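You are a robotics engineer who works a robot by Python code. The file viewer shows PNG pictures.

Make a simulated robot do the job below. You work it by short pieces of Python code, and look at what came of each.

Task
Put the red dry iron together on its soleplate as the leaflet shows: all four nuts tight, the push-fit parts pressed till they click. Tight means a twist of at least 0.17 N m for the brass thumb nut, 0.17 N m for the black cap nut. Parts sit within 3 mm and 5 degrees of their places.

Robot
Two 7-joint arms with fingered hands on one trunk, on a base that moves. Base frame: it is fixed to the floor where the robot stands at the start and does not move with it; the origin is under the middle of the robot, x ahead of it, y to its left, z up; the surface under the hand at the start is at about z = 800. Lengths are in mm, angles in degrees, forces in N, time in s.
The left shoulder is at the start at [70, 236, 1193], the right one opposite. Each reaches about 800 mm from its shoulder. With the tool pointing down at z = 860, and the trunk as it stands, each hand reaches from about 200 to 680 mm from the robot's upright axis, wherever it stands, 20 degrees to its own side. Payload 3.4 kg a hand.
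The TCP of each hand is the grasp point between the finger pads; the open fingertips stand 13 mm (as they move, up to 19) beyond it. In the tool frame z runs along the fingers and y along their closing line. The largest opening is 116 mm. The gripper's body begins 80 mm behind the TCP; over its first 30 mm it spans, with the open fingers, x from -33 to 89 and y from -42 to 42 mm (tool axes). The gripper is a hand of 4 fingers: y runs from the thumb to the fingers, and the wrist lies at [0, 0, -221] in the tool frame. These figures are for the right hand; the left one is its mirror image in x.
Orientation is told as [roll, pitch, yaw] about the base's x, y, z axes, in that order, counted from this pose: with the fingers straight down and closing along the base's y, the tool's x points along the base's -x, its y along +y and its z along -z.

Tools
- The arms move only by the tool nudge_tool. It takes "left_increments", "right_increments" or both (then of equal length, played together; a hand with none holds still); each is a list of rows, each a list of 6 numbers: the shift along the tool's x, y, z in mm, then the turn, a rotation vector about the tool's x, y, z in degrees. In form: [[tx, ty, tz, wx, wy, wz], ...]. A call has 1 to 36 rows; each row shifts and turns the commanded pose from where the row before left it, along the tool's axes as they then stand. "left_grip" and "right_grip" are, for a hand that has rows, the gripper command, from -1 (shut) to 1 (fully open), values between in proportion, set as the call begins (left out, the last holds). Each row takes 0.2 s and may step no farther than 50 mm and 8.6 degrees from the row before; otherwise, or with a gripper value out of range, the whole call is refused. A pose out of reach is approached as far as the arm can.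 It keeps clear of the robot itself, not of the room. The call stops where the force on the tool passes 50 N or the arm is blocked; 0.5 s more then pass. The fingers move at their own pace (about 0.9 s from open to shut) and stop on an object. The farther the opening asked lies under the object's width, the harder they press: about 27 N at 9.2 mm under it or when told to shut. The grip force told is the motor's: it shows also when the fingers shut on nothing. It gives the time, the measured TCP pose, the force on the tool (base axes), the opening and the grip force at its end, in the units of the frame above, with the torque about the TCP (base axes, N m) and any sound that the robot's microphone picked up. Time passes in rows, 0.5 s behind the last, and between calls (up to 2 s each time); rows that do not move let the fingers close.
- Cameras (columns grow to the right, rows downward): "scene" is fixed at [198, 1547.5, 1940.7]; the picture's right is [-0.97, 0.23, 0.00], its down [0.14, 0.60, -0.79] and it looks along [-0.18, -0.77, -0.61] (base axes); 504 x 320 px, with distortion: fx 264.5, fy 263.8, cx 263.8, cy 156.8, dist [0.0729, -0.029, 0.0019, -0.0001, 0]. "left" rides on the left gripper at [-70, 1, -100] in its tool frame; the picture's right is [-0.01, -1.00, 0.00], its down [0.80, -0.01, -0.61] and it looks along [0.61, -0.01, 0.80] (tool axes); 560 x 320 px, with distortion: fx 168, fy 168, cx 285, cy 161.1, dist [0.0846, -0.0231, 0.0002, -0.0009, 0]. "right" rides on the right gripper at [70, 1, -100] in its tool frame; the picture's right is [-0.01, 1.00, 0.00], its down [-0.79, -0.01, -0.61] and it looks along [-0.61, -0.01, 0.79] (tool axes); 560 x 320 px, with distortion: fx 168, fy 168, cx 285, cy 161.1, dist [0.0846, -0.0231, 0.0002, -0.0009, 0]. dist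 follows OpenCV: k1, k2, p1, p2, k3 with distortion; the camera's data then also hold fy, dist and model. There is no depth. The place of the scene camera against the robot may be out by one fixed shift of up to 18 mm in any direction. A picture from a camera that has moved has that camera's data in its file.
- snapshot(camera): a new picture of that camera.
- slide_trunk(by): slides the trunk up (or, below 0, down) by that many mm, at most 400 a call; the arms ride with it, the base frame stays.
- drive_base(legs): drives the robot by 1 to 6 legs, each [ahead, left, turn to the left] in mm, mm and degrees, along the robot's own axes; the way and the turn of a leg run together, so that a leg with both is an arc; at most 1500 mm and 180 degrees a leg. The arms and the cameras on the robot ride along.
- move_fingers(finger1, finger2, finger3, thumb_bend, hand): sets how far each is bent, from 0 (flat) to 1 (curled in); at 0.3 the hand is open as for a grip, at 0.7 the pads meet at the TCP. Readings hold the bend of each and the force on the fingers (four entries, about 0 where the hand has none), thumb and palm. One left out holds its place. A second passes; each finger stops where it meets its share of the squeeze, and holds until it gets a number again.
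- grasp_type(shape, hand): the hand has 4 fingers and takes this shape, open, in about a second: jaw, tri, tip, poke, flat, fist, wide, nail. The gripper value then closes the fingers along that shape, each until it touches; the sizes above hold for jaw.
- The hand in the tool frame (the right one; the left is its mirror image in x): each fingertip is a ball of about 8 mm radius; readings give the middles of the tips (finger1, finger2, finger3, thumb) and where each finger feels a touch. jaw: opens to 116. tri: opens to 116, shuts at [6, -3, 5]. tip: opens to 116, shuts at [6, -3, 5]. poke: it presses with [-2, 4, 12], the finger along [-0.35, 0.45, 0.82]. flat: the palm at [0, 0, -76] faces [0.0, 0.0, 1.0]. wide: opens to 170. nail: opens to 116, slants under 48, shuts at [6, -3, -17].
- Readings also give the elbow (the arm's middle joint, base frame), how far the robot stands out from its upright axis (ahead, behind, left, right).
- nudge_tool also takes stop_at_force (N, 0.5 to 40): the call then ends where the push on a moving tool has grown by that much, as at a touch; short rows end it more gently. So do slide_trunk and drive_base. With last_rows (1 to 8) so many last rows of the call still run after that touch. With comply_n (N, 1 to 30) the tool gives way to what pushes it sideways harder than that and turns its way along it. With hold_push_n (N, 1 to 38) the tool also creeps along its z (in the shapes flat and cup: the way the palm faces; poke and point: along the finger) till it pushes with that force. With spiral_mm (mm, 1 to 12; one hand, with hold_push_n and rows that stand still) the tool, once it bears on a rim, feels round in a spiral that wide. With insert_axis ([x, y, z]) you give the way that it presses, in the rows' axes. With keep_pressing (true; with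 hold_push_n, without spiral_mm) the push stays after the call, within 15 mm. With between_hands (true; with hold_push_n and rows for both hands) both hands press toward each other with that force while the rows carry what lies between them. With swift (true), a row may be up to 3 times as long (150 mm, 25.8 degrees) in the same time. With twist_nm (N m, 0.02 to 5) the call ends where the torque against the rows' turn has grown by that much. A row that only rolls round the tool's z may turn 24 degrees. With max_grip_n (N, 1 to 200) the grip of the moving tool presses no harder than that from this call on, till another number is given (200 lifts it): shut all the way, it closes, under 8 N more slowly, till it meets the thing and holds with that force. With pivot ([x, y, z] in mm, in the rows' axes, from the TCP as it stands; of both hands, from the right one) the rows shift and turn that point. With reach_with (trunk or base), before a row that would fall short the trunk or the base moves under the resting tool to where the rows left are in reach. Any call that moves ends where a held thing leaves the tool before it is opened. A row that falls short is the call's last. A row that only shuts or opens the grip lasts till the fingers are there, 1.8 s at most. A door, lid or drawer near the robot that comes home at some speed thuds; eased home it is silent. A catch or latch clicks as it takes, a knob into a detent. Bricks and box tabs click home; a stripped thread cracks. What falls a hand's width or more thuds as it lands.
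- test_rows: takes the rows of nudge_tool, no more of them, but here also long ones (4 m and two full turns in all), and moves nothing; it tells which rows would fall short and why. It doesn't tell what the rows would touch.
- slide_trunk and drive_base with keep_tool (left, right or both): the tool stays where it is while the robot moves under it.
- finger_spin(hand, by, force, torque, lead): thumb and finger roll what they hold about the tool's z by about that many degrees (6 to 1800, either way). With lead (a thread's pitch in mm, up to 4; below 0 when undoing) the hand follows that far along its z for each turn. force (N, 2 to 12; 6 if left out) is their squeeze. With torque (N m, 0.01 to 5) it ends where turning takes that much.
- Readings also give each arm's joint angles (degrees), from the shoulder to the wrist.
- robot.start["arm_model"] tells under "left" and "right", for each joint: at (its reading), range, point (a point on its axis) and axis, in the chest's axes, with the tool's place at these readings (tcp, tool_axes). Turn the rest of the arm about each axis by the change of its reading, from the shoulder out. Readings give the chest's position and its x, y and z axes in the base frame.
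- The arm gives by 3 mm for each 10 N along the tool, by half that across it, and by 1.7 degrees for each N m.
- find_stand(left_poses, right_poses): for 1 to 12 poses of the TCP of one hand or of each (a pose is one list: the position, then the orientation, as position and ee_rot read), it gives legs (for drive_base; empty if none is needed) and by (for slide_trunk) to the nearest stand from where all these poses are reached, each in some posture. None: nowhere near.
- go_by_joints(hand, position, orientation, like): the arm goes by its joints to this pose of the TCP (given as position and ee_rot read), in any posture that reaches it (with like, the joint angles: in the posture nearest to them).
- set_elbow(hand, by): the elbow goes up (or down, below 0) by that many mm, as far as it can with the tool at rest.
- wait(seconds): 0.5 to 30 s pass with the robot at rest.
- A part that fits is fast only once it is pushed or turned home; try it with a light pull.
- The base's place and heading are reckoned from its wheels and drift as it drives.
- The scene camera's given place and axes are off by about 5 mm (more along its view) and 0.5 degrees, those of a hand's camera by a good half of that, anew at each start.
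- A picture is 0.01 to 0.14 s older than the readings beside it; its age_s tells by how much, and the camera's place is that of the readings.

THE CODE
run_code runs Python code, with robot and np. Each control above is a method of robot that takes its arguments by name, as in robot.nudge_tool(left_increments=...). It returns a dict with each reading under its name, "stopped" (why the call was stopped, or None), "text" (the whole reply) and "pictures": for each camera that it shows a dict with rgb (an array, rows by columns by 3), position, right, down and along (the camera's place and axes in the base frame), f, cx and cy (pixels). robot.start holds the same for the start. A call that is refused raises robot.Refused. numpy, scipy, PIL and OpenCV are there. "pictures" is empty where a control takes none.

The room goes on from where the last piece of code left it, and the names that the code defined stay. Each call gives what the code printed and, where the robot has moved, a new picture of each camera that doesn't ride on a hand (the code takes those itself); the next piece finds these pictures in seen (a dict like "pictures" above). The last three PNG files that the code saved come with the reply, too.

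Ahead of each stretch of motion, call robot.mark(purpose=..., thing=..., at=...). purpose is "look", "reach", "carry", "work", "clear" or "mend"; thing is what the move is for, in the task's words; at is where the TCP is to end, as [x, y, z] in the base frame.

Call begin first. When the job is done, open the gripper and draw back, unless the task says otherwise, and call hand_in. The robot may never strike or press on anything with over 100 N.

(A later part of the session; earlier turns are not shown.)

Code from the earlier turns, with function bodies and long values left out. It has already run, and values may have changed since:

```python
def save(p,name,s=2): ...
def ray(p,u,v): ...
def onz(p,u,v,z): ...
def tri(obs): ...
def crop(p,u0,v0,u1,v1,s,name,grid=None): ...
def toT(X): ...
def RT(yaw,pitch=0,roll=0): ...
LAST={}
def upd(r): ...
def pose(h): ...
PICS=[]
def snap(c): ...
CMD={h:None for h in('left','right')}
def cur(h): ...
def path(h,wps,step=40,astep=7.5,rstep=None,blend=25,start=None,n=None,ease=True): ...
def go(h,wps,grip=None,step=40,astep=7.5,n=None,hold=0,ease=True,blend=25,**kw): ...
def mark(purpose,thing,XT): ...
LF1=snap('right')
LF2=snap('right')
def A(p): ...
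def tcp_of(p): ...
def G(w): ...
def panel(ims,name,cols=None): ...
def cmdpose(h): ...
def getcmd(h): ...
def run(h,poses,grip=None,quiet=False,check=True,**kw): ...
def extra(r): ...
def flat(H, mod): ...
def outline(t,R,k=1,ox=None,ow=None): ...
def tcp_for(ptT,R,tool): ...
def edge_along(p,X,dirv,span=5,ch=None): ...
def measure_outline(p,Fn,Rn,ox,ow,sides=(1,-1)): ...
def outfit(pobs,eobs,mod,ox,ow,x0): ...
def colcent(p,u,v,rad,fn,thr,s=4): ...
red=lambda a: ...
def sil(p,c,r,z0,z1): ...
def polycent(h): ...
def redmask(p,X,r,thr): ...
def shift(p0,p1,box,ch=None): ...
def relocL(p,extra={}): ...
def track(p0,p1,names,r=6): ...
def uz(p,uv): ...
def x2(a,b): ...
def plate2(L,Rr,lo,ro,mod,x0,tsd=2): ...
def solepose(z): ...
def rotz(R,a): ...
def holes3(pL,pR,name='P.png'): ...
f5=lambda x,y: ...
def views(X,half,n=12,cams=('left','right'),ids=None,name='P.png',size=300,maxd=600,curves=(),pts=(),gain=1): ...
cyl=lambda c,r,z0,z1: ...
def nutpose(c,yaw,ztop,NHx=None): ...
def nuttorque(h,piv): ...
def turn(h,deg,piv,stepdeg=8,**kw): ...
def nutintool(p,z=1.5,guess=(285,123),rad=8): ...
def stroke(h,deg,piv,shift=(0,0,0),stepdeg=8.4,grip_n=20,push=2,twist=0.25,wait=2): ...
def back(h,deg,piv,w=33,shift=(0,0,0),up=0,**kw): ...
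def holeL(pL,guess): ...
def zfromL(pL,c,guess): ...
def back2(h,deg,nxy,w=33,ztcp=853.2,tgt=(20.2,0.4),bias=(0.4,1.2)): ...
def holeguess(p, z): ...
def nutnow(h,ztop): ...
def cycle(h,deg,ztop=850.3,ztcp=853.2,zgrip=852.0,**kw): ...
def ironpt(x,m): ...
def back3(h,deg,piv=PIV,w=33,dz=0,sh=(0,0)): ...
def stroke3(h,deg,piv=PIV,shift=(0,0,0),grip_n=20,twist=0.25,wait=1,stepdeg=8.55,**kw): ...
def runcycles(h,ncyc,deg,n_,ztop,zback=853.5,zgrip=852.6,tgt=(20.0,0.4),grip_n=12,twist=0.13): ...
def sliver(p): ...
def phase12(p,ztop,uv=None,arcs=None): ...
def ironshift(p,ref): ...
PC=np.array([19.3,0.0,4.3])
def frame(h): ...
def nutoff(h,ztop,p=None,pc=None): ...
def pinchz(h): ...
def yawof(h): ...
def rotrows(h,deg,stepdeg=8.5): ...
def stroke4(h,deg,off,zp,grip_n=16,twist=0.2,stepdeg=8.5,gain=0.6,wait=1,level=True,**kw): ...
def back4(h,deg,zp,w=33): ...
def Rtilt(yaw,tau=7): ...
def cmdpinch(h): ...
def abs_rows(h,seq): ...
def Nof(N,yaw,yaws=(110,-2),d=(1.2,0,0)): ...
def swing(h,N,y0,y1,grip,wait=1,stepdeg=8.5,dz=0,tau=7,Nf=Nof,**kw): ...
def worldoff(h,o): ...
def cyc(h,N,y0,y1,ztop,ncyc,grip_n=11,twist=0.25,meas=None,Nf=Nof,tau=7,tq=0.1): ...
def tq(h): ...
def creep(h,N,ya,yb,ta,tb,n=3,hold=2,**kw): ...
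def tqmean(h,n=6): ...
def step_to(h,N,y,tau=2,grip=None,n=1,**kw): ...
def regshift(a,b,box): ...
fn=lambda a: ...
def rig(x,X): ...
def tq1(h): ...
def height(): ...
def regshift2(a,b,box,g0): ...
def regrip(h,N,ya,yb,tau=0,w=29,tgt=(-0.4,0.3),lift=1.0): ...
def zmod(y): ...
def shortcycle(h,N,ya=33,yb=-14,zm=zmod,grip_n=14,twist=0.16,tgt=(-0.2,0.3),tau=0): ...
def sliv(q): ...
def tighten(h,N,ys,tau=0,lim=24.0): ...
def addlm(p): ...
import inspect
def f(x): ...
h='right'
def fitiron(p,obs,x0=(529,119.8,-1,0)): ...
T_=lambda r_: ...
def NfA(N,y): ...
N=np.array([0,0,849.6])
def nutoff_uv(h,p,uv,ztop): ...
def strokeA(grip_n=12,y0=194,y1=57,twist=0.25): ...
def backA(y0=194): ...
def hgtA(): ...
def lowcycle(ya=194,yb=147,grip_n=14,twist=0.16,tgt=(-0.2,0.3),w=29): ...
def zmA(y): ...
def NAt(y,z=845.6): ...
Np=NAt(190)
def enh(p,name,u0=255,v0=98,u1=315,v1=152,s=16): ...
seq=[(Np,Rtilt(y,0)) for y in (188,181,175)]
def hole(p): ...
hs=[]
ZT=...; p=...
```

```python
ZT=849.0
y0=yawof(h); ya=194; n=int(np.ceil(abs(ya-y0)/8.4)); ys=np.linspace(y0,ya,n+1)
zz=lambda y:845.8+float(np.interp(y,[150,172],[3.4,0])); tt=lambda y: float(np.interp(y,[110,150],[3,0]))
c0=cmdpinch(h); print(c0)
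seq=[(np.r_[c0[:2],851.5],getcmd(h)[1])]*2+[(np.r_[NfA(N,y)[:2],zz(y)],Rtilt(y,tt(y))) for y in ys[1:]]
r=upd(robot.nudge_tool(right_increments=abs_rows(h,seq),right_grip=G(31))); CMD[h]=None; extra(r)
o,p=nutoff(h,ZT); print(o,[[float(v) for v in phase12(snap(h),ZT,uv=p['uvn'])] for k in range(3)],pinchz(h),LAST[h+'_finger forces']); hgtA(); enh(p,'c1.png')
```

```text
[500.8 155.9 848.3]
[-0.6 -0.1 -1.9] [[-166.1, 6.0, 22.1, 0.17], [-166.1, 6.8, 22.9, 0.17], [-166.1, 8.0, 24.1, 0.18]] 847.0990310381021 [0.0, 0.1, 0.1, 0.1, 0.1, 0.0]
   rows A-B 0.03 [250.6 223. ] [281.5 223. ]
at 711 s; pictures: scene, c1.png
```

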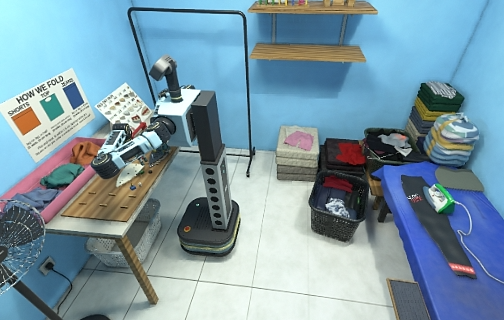

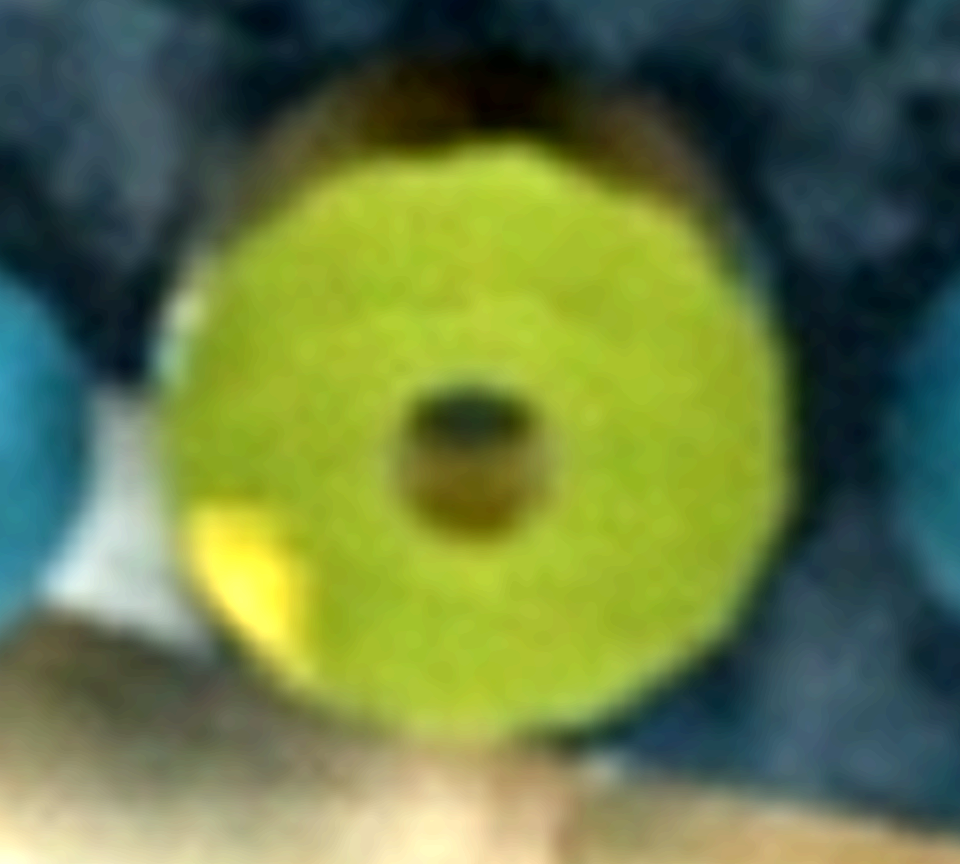

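```python
Np=NAt(178,845.0); Np[:2]+=0.5*worldoff(h,o-[-0.5,0.4,0])[:2]
seq=[(Np,Rtilt(y,0)) for y in (187,179)]
r=upd(robot.nudge_tool(right_increments=abs_rows(h,seq))); CMD[h]=None
T,p=step_to(h,Np,179,tau=0,grip=-1,n=2,max_grip_n=200)
for y in (175,171,168,165):
    T,p=step_to(h,Np,y,tau=0); print('   z',round(pinchz(h),1))
    o,_=nutoff(h,ZT,p)
    if T>0.24 or abs(o[0])>2.5: break
enh(p,'c1.png')
```

```text
yaw 179.2 tq -0.048 F [-0.1 -0.1  1.2] ff 17.2 17.5 off [ 2.   1.2 -5.9] phase w/tool 24.9 25.7 tips [18.7, 14.1, 4.6] [18.9, -13.8, 4.4] None
yaw 175.1 tq 0.085 F [-2.2  0.9 -0.1] ff 23.3 23.9 off [-2.3 -5.1 -5.1] phase w/tool nan nan tips [18.4, 13.6, 4.4] [17.6, -13.2, 3.3] None
   z 844.2
yaw 171.2 tq 0.134 F [-3.2  1.9  0. ] ff 23.2 24.9 off [-1.1 -5.2 -6.5] phase w/tool nan nan tips [18.4, 13.6, 4.4] [17.6, -13.2, 3.3] None
   z 844.5
yaw 168.5 tq 0.171 F [-0.7  2.2  0.1] ff 23.4 25.3 off [-1.3 -5.4 -4.9] phase w/tool nan nan tips [18.4, 13.6, 4.4] [17.6, -13.2, 3.3] None
   z 844.7
yaw 165.4 tq 0.193 F [-0.3  0.5  0.5] ff 24.3 24.3 off [-0.9 -5.7 -4.7] phase w/tool nan nan tips [18.4, 13.6, 4.4] [17.6, -13.2, 3.3] None
   z 844.2
at 719 s; pictures: scene, c1.png
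```

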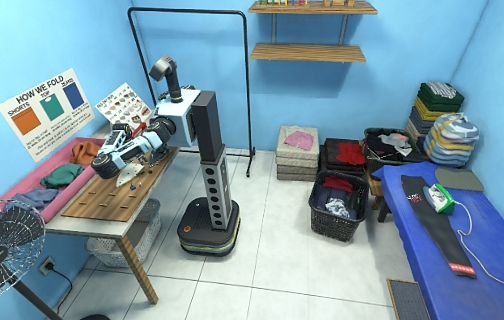

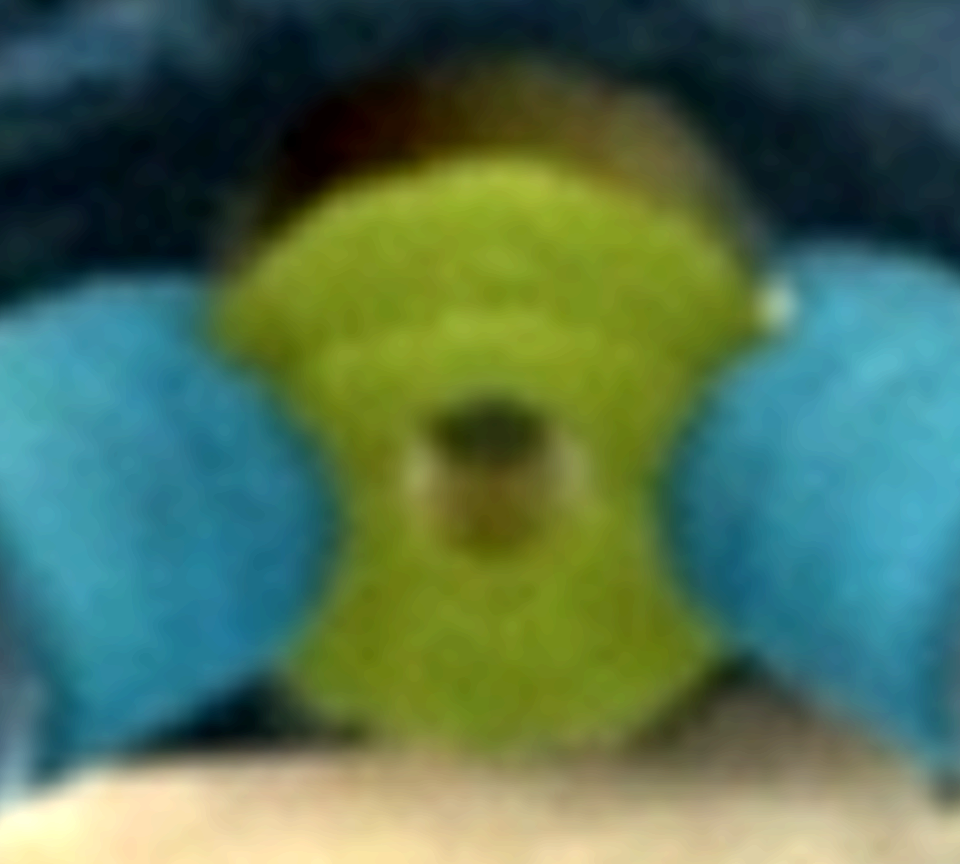

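```python
def step2(h,N,y,tau=0):
    r=upd(robot.nudge_tool(**{h+'_increments':abs_rows(h,[(N,Rtilt(y,tau))])})); CMD[h]=None; extra(r); T0=nuttorque(h,PC); T,F=tq1(h)
    p=snap(h); print('yaw',round(yawof(h),1),'tq',T0,T,'F',F,'ff',LAST[h+'_finger forces'],'tips',LAST[h+'_fingertips'][0],LAST[h+'_fingertips'][3],'z',round(pinchz(h),1),[float(v) for v in phase12(p,ZT,uv=(285.7,128))]); return (T+T0)/2,p
for y in (162,159,156.5):
    T,p=step2(h,Np+[0,0,0.3],y)
    if T>0.245: break
enh(p,'c1.png')
```

```text
yaw 162.4 tq 0.18 0.187 F [0.4 0.  0. ] ff [24.9, 0.0, 0.1, 0.0, 24.8, 0.0] tips [18.4, 13.6, 4.4] [17.6, -13.2, 3.3] z 843.9 [162.5, 10.5, 28.0, 0.14]
yaw 159.4 tq 0.197 0.228 F [ 0.2  0.6 -0.2] ff [25.0, 0.0, 0.2, 0.0, 25.8, 0.0] tips [18.4, 13.6, 4.4] [17.6, -13.2, 3.3] z 844.0 [159.4, 7.7, 28.3, 0.2]
yaw 157.0 tq 0.237 0.223 F [ 0.2 -0.8  0.1] ff [26.0, 0.0, 0.1, 0.0, 25.6, 0.0] tips [18.4, 13.6, 4.4] [17.6, -13.2, 3.3] z 843.7 [157.1, 6.1, 29.0, 0.16]
at 723 s; pictures: scene, c1.png
```

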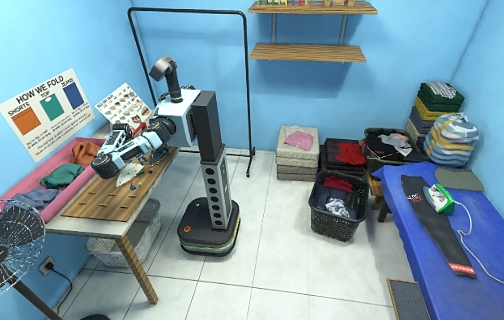

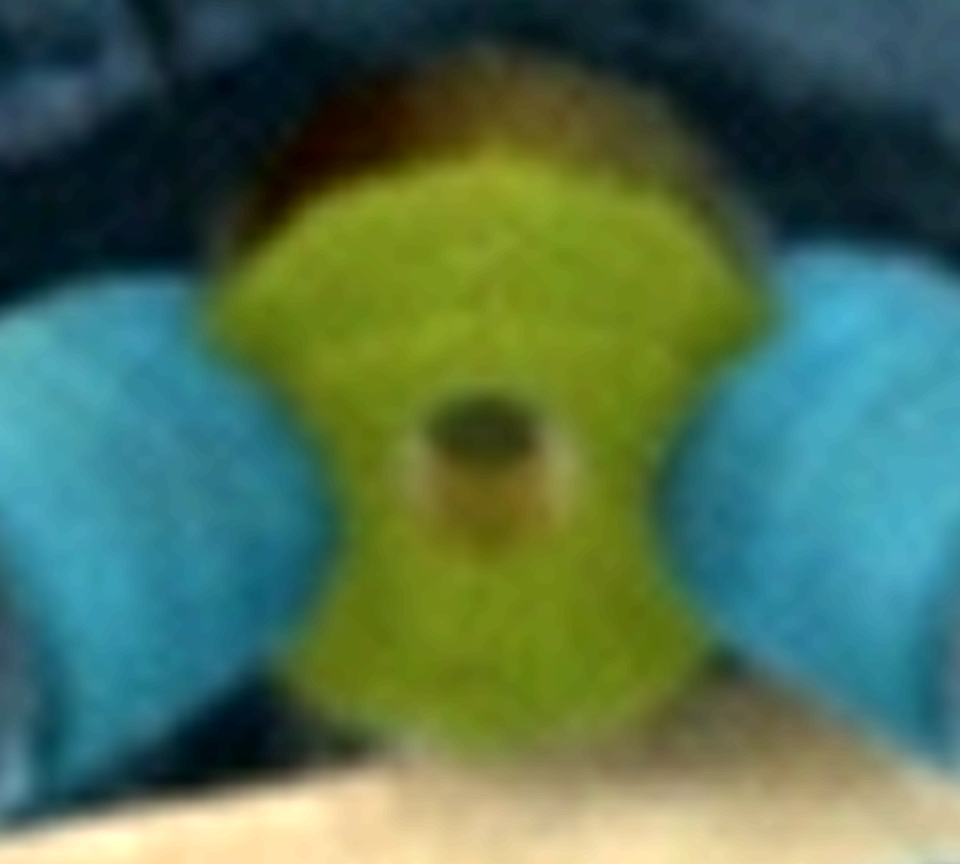

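```python
T,p=step2(h,Np+[0,0,0.8],153)
print(LAST[h+'_touch'])
```

```text
yaw 153.3 tq 0.242 0.219 F [-0.9  1.1 -3.1] ff [25.2, 0.0, 0.0, 0.0, 26.1, 0.0] tips [18.4, 13.6, 4.4] [17.6, -13.2, 3.3] z 843.6 [153.4, 6.2, 2.9, 0.14]
[[18.2, 11.7, 4.4], None, None, [19.3, -11.7, 3.5]]
at 724 s; pictures: scene
```

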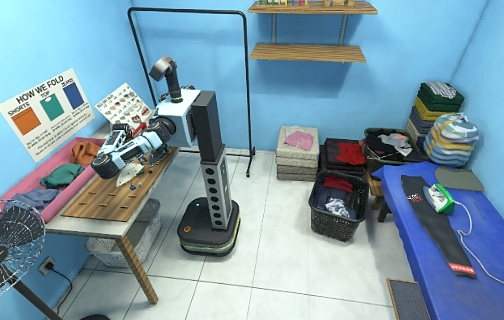

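```python
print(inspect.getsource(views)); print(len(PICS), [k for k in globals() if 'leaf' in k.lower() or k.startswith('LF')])
import os; print(sorted(os.listdir('.'))[:80])
views(np.array([587.5,7,820]),30,8,name='c1.png')
```

```text
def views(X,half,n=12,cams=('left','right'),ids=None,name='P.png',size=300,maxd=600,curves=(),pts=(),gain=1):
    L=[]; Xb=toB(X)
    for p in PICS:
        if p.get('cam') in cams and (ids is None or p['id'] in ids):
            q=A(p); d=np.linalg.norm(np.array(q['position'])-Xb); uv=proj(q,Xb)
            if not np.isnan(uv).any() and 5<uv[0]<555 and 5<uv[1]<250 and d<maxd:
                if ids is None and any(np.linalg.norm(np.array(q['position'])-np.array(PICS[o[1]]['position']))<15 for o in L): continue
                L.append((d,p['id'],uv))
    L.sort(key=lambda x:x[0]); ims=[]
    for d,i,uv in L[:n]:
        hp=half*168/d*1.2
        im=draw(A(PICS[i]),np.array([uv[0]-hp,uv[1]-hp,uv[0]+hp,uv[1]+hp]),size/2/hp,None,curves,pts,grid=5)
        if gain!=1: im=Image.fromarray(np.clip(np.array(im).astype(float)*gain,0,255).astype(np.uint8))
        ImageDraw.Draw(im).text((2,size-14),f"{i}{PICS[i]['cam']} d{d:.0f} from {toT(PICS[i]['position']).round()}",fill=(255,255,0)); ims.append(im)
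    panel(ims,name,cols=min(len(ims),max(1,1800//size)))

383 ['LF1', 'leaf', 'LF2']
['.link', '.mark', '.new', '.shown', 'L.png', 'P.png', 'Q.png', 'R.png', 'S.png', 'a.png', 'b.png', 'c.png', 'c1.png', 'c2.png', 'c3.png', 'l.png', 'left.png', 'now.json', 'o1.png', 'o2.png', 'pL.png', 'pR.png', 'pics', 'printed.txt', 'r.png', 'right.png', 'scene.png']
at 724 s; pictures: c1.png
```

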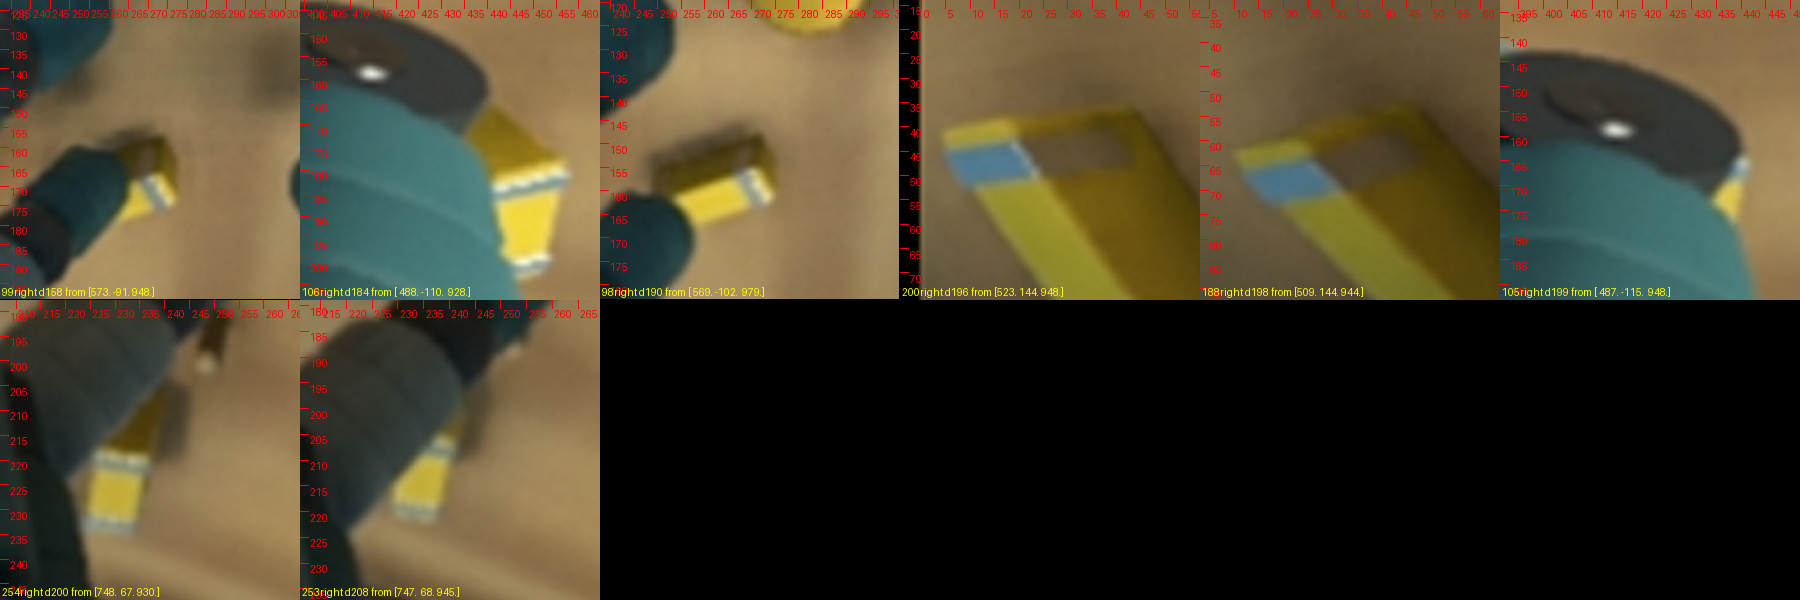

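```python
save(LF1,'c1.png',3); save(LF2,'c2.png',3)
```

```text
at 724 s; pictures: c1.png, c2.png
```

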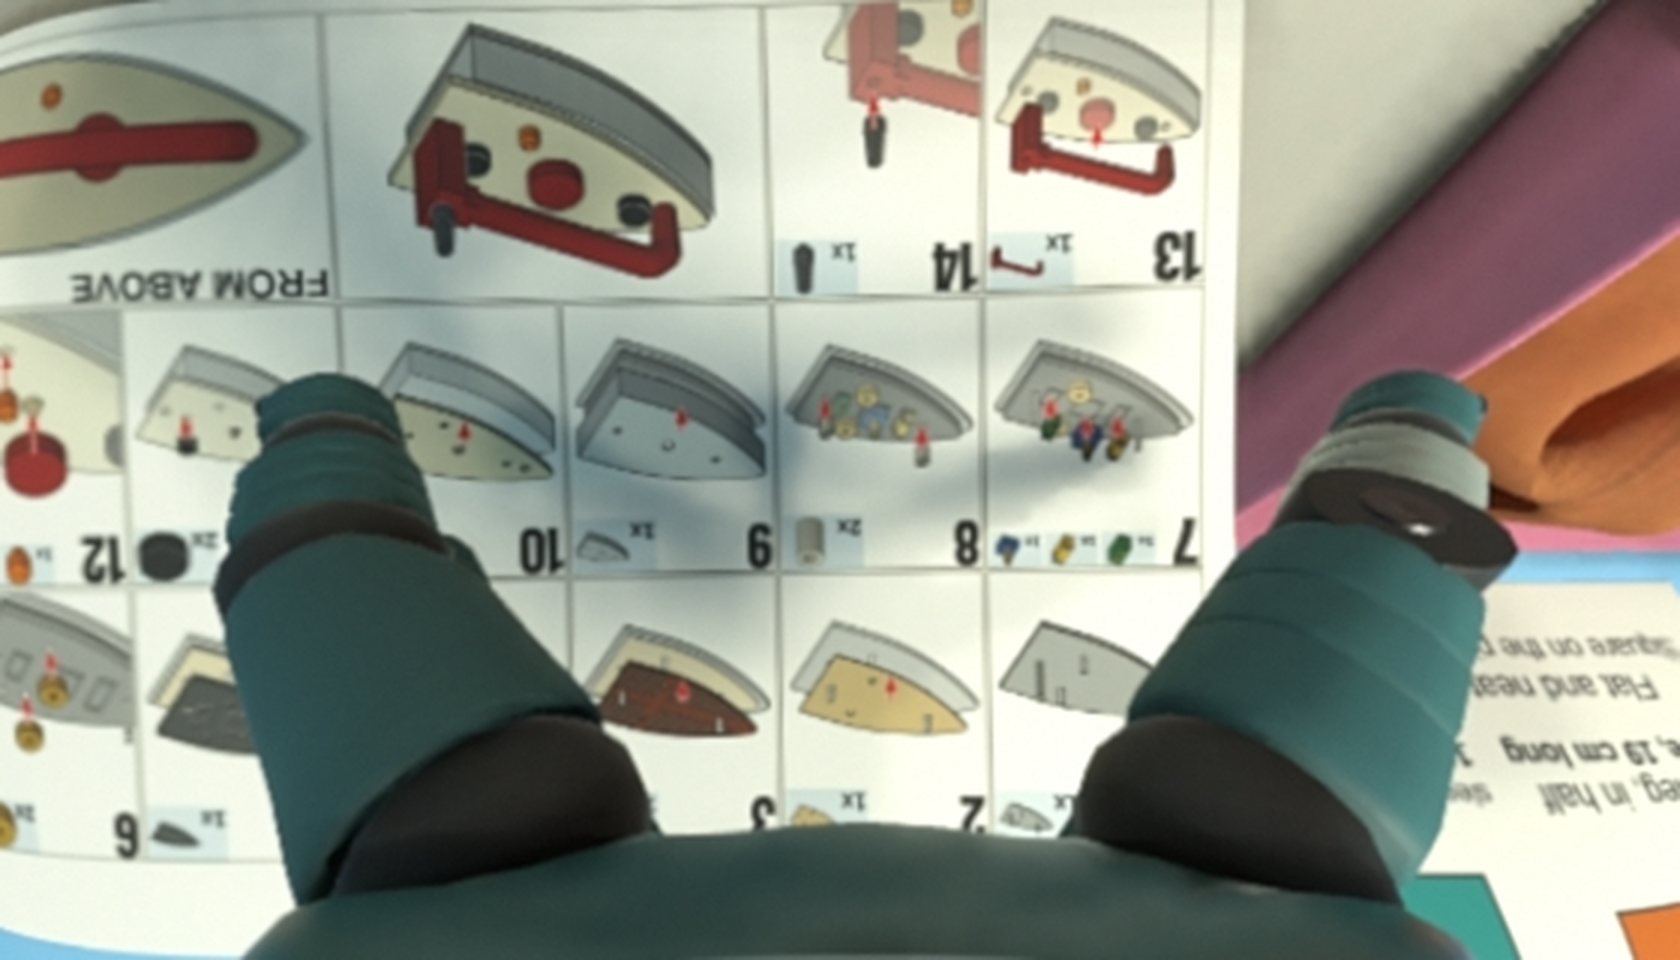

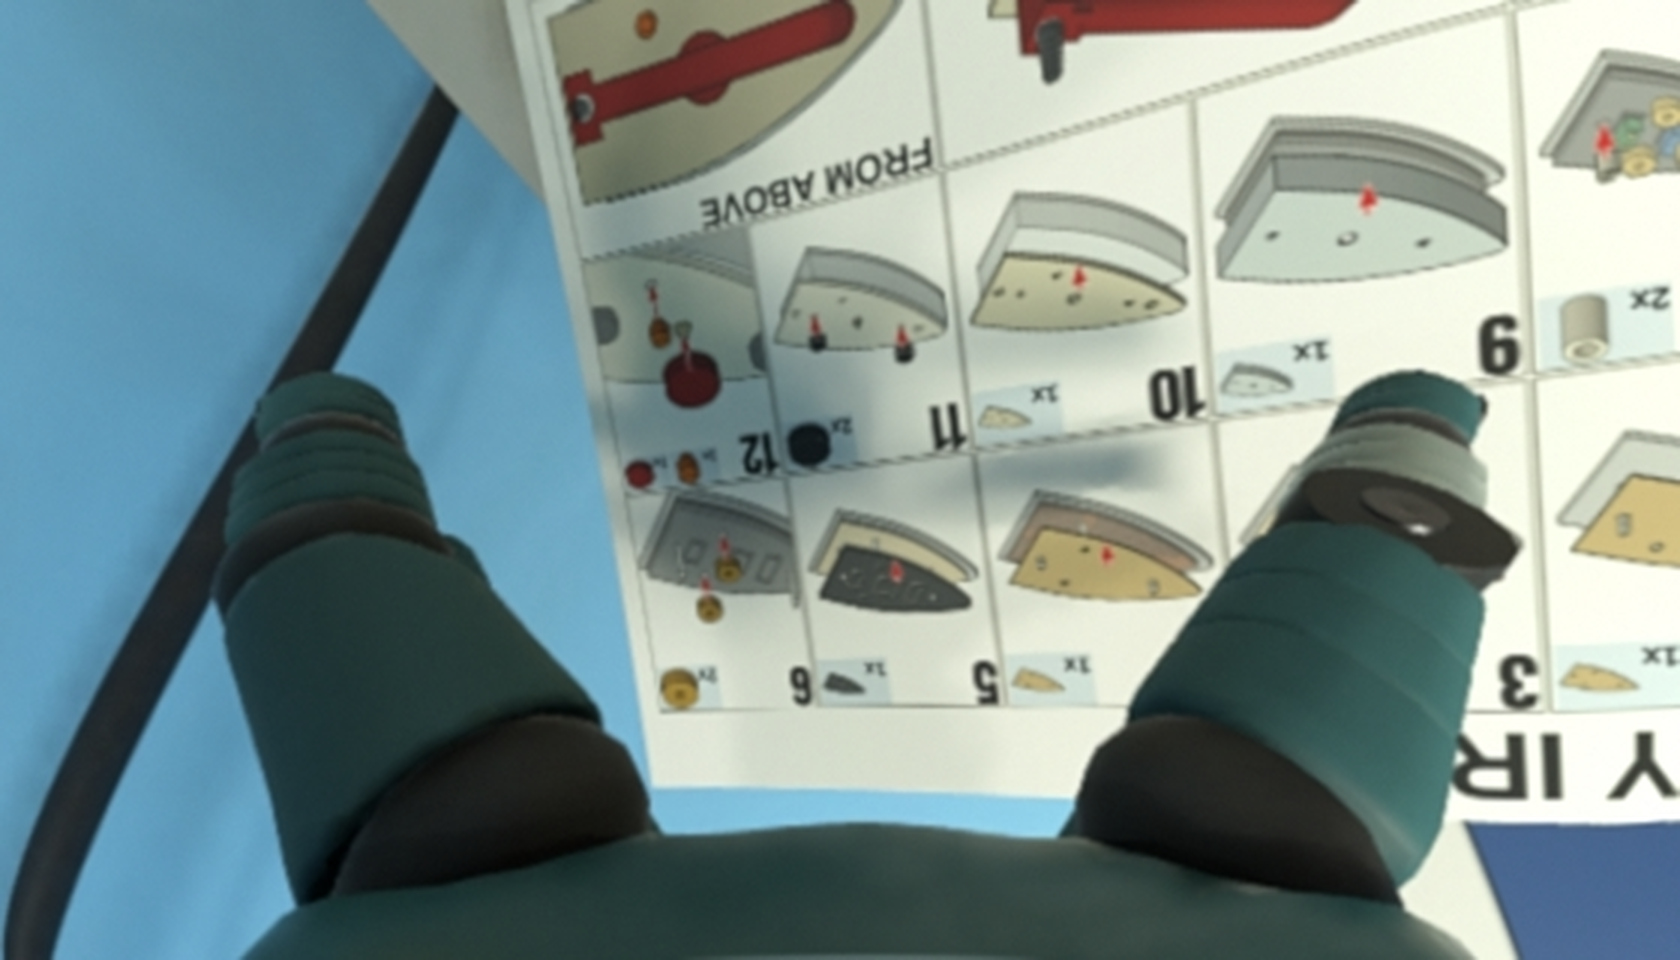

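```python
XT=toT(cur(h)[0]); Rn=cur(h)[1]
Ry=RT(110); Xy=tcp_for([587.5,7,868],Ry,PC); print(XT,Xy)
mark('clear','brass thumb nut',XT+[0,0,55])
ps=path(h,[(XT+[0,0,12],Rn,6),(XT+[-2,0,56],Rn,25)],ease=False)
r=run(h,[cur(h)]*2+ps,grip=G(38))
mark('reach','yellow part',Xy)
r=go(h,[(np.array([540,70,908.]),RT(128)),(Xy,Ry)],grip=G(38))
p=snap(h); pY=p; save(p,'pR.png',3)
```

```text
[485.3 166.6 848. ] [580.9  25.1 872.3]
OFF by [-4.3 -2.5  2.9]
right t 726.9 T [478.9 164.1 906.9] rpyT [  0.1  -0.1 152.8] F [-0.1 -0.3  0.4] Tq [-0.02, -0.02, -0.01] w 38.6 ff 0.0 [0.0, 0.0, 0.0, 0.0, 0.0, 0.0] q [68.0, 29.0, -88.0, 138.0, -109.0, 98.0, 45.0] stopped None
right t 728.9 T [584.1  26.6 873.8] rpyT [ -0.1  -0.1 110.1] F [-1.5 -0.3 -0.9] Tq [0.0, 0.0, -0.02] w 38.6 ff 0.0 [0.0, 0.1, 0.0, 0.0, 0.0, 0.0] q [63.0, 61.0, -82.0, 131.0, -110.0, 87.0, 50.0] stopped None
at 729 s; pictures: scene, pR.png
```

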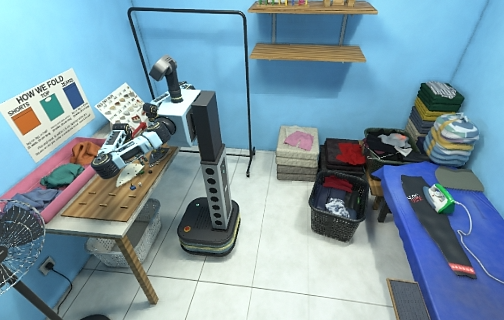

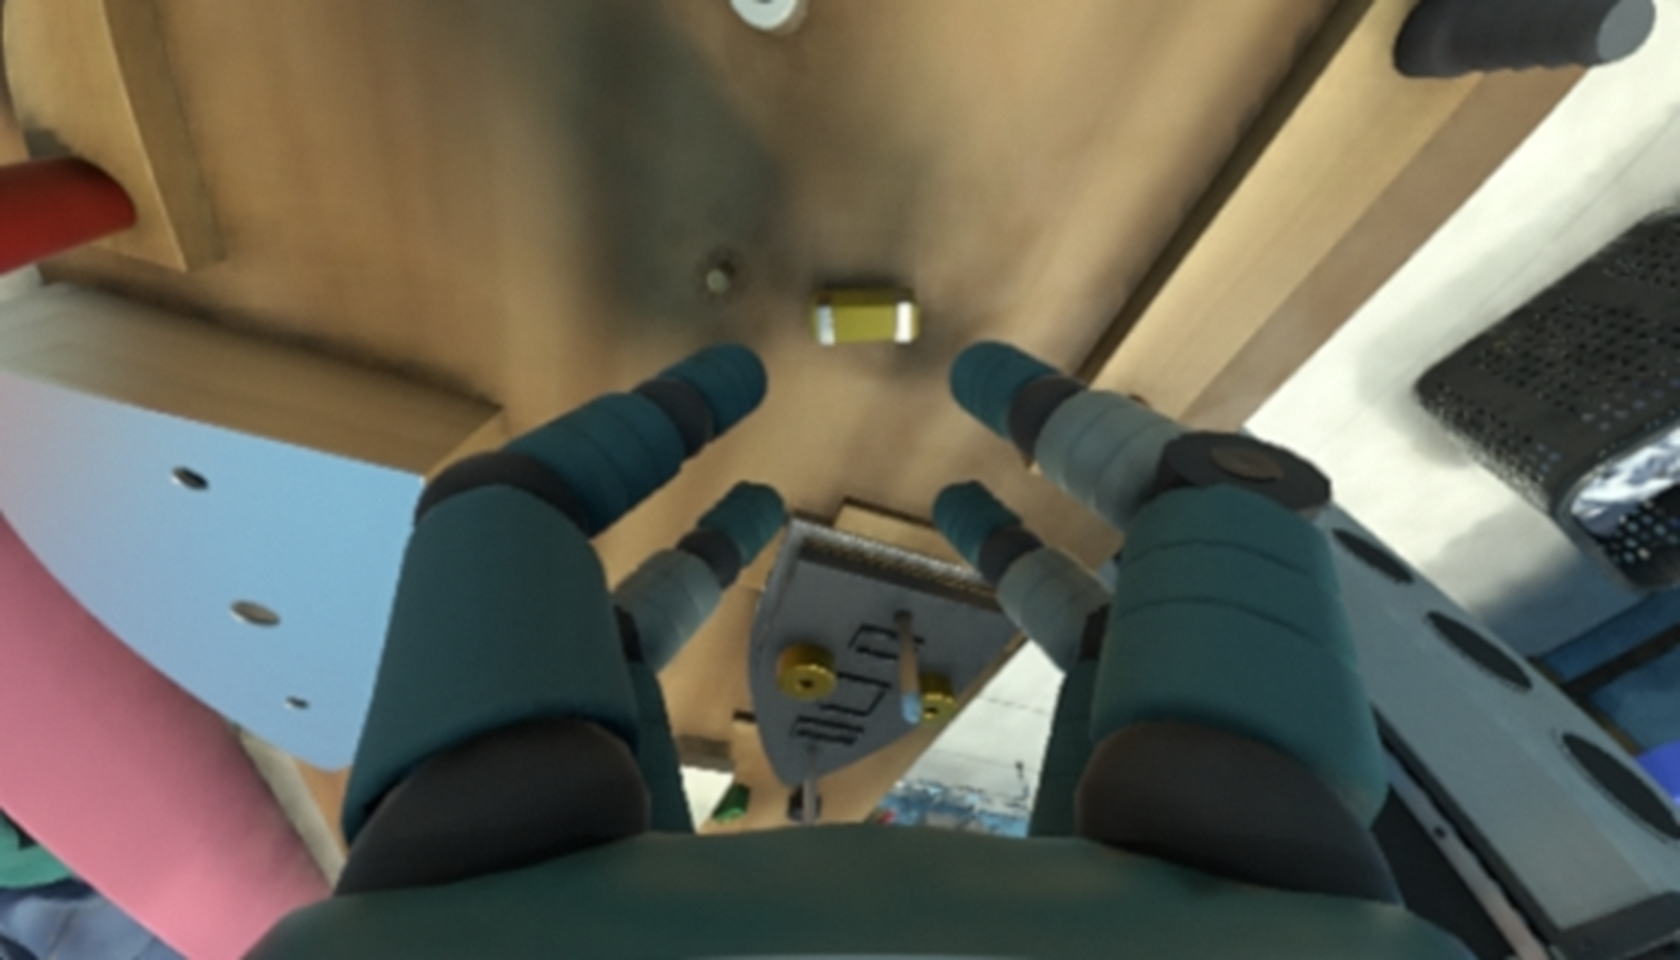

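```python
crop(p,225,75,320,125,16,'c1.png',5)
views(np.array([587.5,7,820]),25,6,ids=[i for i in (253,254,p['id'])],name='c2.png',size=500)
```

```text
at 729 s; pictures: c1.png, c2.png
```

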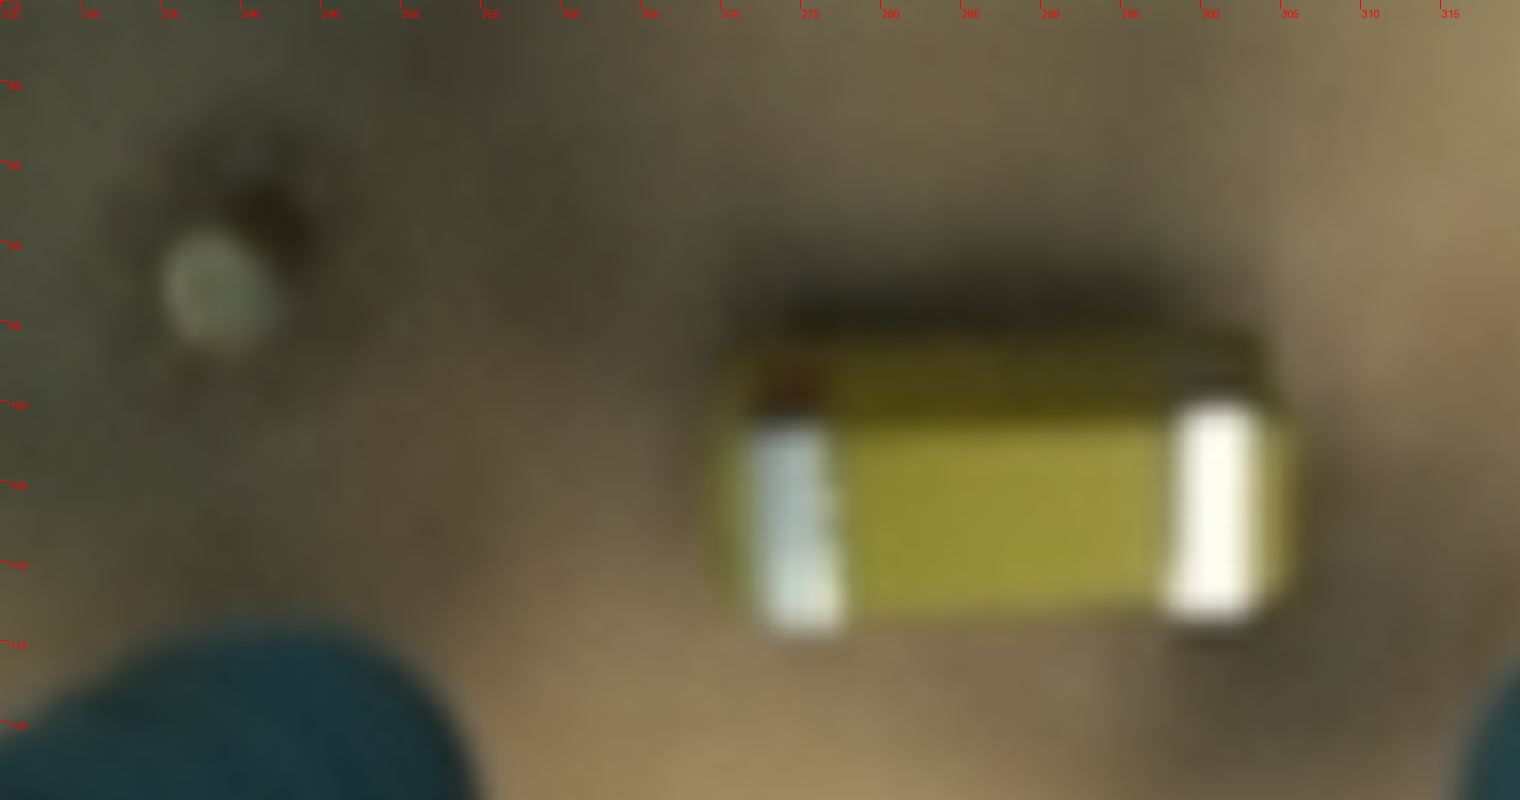

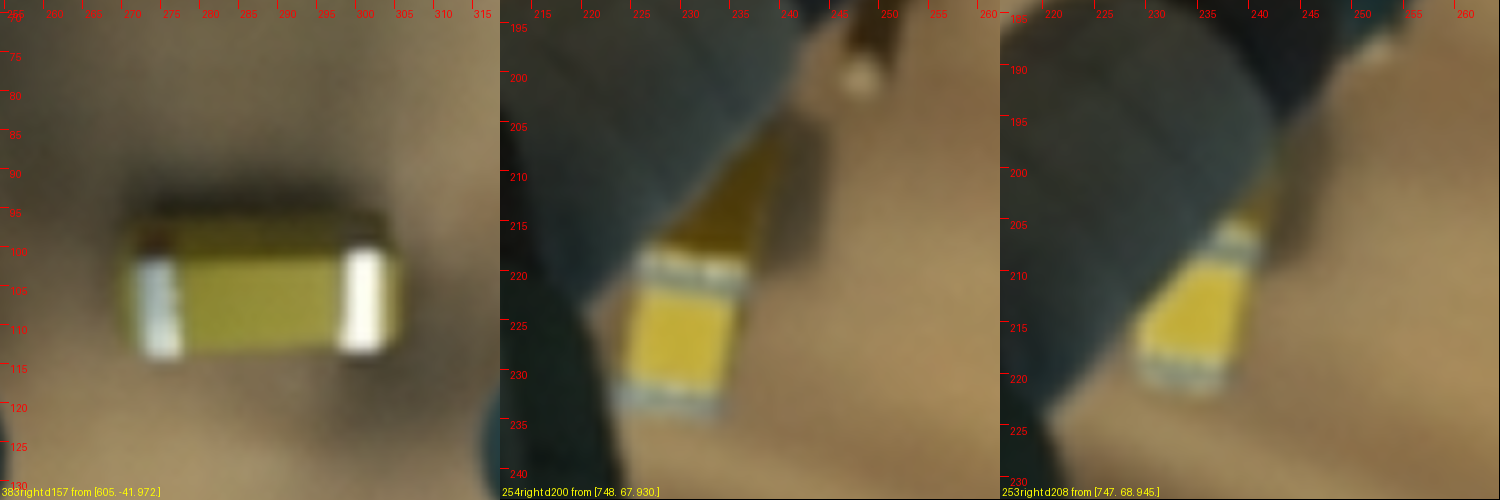

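```python
q=A(p); q2=A(PICS[254])
def tr(*a):
    r_=tri(list(a)); return (toT(r_[0]),r_[1:]) if isinstance(r_,tuple) else toT(r_)
print('band +u',tr((q,274.8,108),(q2,231.3,220.2)),'band -u',tr((q,301,106.8),(q2,229,233)),'peg',tr((q,238.6,93.3),(q2,248.2,200.7)))
for z in (828,830,832):
    c=[toT(onz(q,*uv,z)) for uv in ((269.3,101.8),(306.2,101),(305.6,112.3),(270.5,113.6))]; c=np.array(c)
    print(z,c.mean(0),np.linalg.norm(c[0]-c[1]),np.linalg.norm(c[2]-c[3]),np.linalg.norm(c[1]-c[2]),np.degrees(np.arctan2(*(c[0]+c[3]-c[1]-c[2])[[1,0]])))
print('foot',toT(onz(q,287.5,96,812)), 'peg foot',toT(onz(q,241.5,89.5,812)))
```

```text
band +u (array([595.3,  14.1, 829.2]), ([array([0.2, 1. ]), array([ 0.9, -0.2])],)) band -u (array([575. ,   5.6, 830.2]), ([array([0.2, 1.2]), array([ 1. , -0.3])],)) peg (array([626.3,  14.3, 825.3]), ([array([0.4, 1.2]), array([ 1. , -0.1])],))
828 [585.4   9.5 828. ] 30.53905871351852 30.3858627942019 9.494779233178301 21.43779160946733
830 [585.6   8.8 830. ] 30.107902746175192 29.9568696746204 9.36073021865575 21.437791609467325
832 [585.9   8.2 832. ] 29.676746778831873 29.527876555039036 9.226681204133303 21.43779160946744
foot [587.1   5.4 812. ] peg foot [626.9  14.2 812. ]
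at 729 s; pictures: none, as the robot has not moved
```

```python
Ry=RT(111.4); Xy=tcp_for([585.6,8.8,825.5],Ry,PC)
mark('reach','yellow part',Xy)
r=go(h,[(Xy+[0,0,14],Ry),(Xy,Ry,8)],grip=G(38))
p=snap(h); crop(p,220,80,350,170,10,'c1.png',5)
print(toT(pose(h)[0]+pose(h)[1]@PC), toT(tcp_of(p)[0]+tcp_of(p)[1]@PC))
```

```text
right t 730.1 T [579.9  26.4 830.9] rpyT [  0.1  -0.2 111.4] F [ 0.5 -0.5 -0.4] Tq [-0.02, 0.0, 0.0] w 38.6 ff 0.0 [0.0, 0.1, 0.0, 0.0, 0.0, 0.0] q [59.0, 59.0, -85.0, 128.0, -116.0, 82.0, 48.0] stopped None
[586.9   8.4 826.5] [586.1   9.2 825.5]
at 730 s; pictures: scene, c1.png
```

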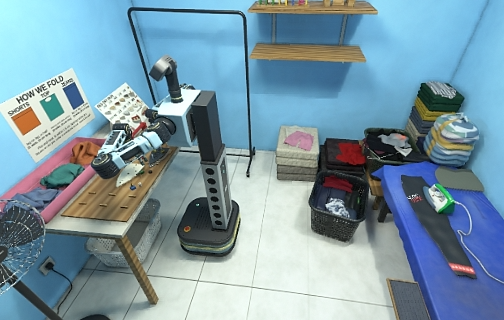

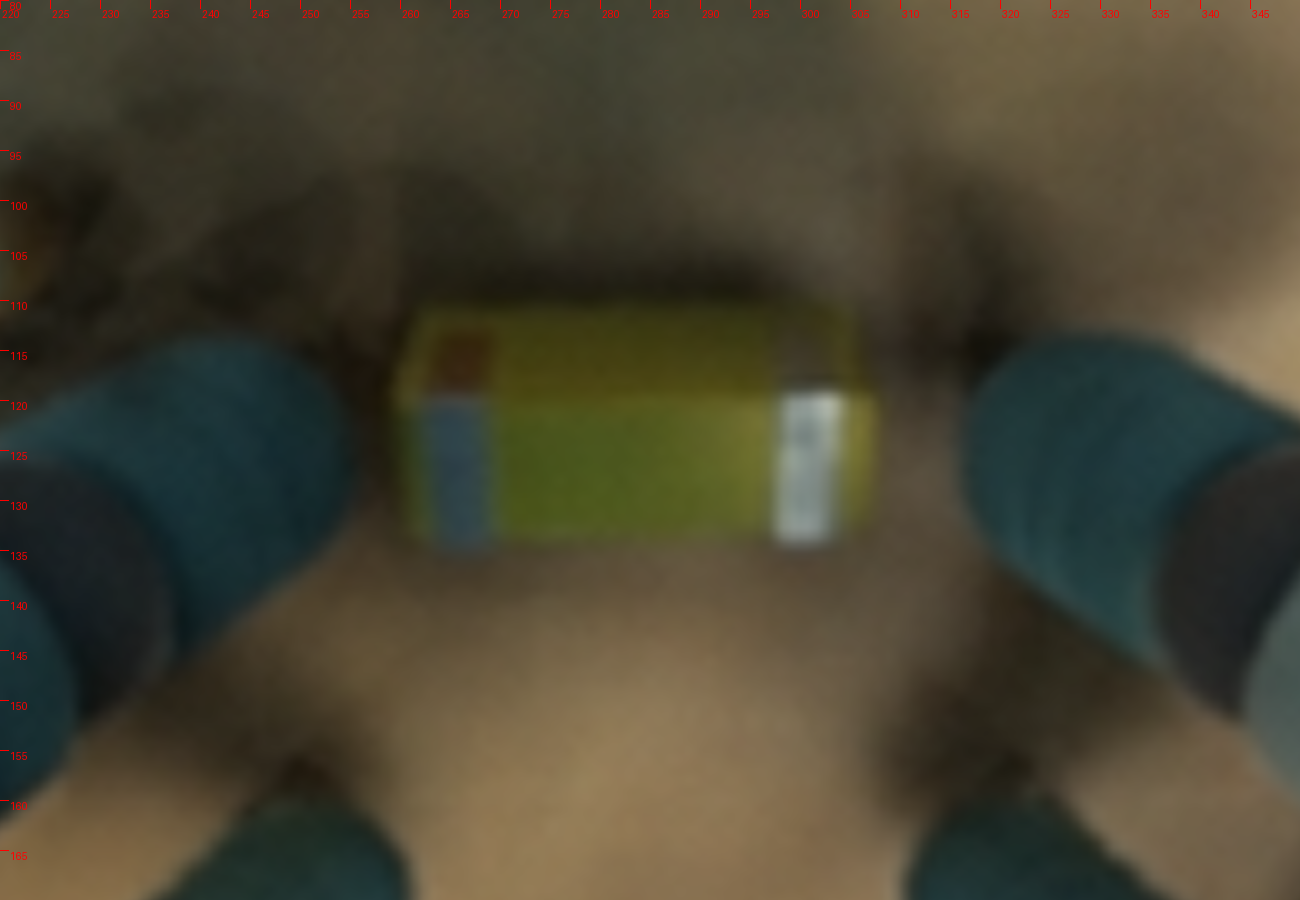

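```python
c=cur(h)
r=run(h,[c]*3,grip=G(22),max_grip_n=10)
p0=snap(h)
mark('carry','yellow part',toT(c[0])+[0,0,40])
r=go(h,[(toT(c[0])+[0,0,40],c[1],12)])
p=snap(h); panel([crop(x_,235,90,335,160,8,None,5) for x_ in (p0,p)],'c1.png',2); print(LAST[h+'_fingertips'],LAST[h+'_touch'])
```

```text
right t 732.0 T [579.9  26.3 831. ] rpyT [  0.1  -0.1 111.4] F [ 0.7 -0.4  0.1] Tq [-0.03, -0.0, 0.02] w 22.9 ff 3.5 [3.3, 0.0, 0.1, 0.0, 3.2, 0.1] q [59.0, 59.0, -85.0, 128.0, -116.0, 82.0, 48.0] stopped None
right t 733.5 T [578.4  27.2 869.3] rpyT [  0.   -0.1 111.4] F [ 0.2 -0.9 -0.4] Tq [0.03, 0.01, -0.02] w 21.6 ff 3.4 [5.0, 0.0, 0.0, 0.0, 5.0, 0.0] q [64.0, 61.0, -83.0, 132.0, -110.0, 86.0, 49.0] stopped None
[[18.1, 22.4, 4.8], [-19.0, 12.0, 1.0], [-18.8, -12.3, 2.1], [17.2, -20.6, 5.0]] [[19.6, 16.3, 4.9], None, None, [17.8, -13.9, 5.3]]
at 733 s; pictures: scene, c1.png
```

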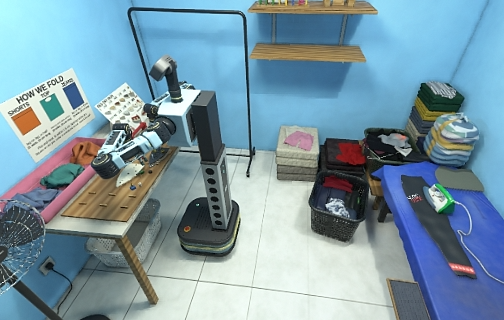

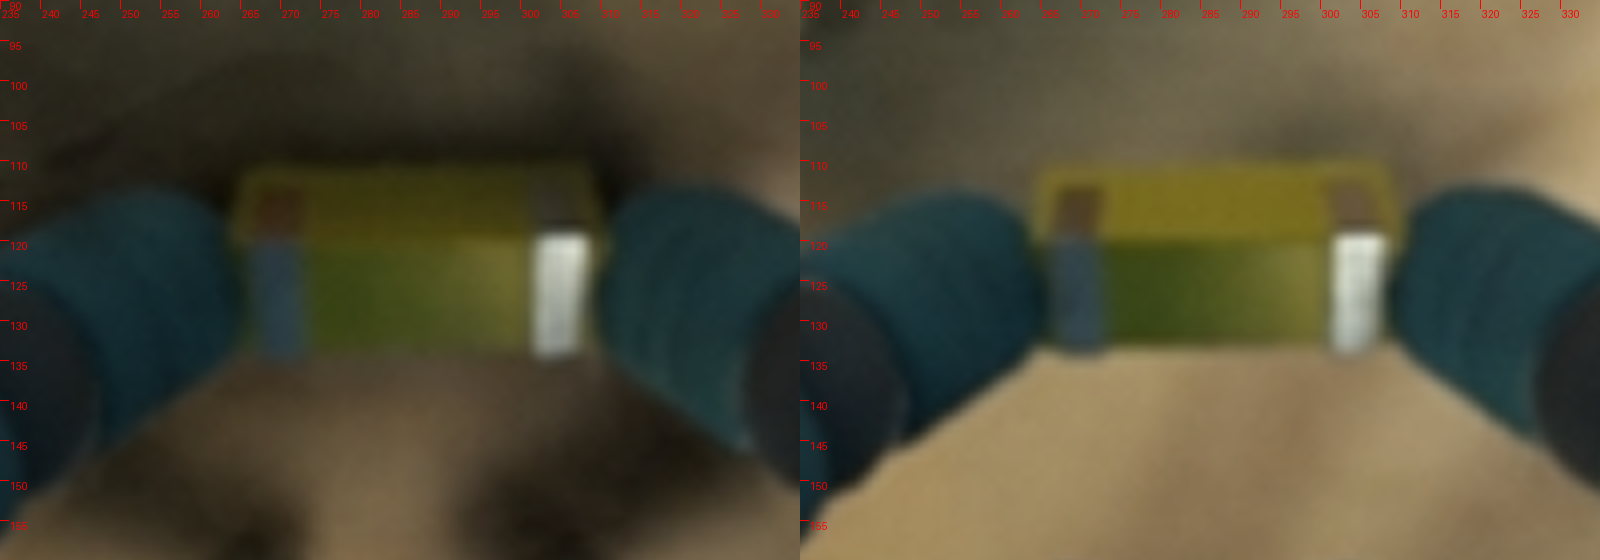

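```python
def intool(p,uv,z):
    t,Rr=tcp_of(p); d=ray(A(p),*uv); o=Rr.T@(A(p)['position']-t); dd=Rr.T@d
    return o+dd*(z-o[2])/dd[2]
cs=np.array([intool(p,uv,0.5) for uv in ((263.4,120),(311.0,119.8),(309.5,133.2),(264.5,133.5))]); YH=cs.mean(0); print(cs,YH)
IR=np.array([529.3,118.0,-1.0])
PK={'front':np.array([0,94.5,838.9]),'mid':np.array([0,59,838.9]),'rear':np.array([0,16.5,838.9])}
Rp=RT(89); Xp=tcp_for(np.r_[ironpt(IR,PK['front'])[:2],896],Rp,YH); print(Xp)
mark('carry','yellow part',Xp)
r=go(h,[(np.array([570,70,902.]),RT(106)),(np.array([540,190,902.]),RT(92)),(Xp,Rp)])
p=snap(h); save(p,'pR.png',3); crop(p,235,60,335,140,14,'c1.png',5)
```

```text
[[ 24.1 -12.9   0.5]
 [ 24.   16.3   0.5]
 [ 14.9  16.2   0.5]
 [ 14.9 -13.    0.5]] [19.5  1.7  0.5]
[533.  231.9 896.5]
right t 735.6 T [533.5 234.5 895. ] rpyT [ 0.   0.  88.9] F [ 0.4 -0.1 -0.7] Tq [-0.0, 0.01, 0.0] w 22.7 ff 5.8 [5.3, 0.1, 0.0, 0.1, 5.4, 0.0] q [65.0, 15.0, -84.0, 118.0, -112.0, 100.0, 100.0] stopped None
at 736 s; pictures: scene, pR.png, c1.png
```

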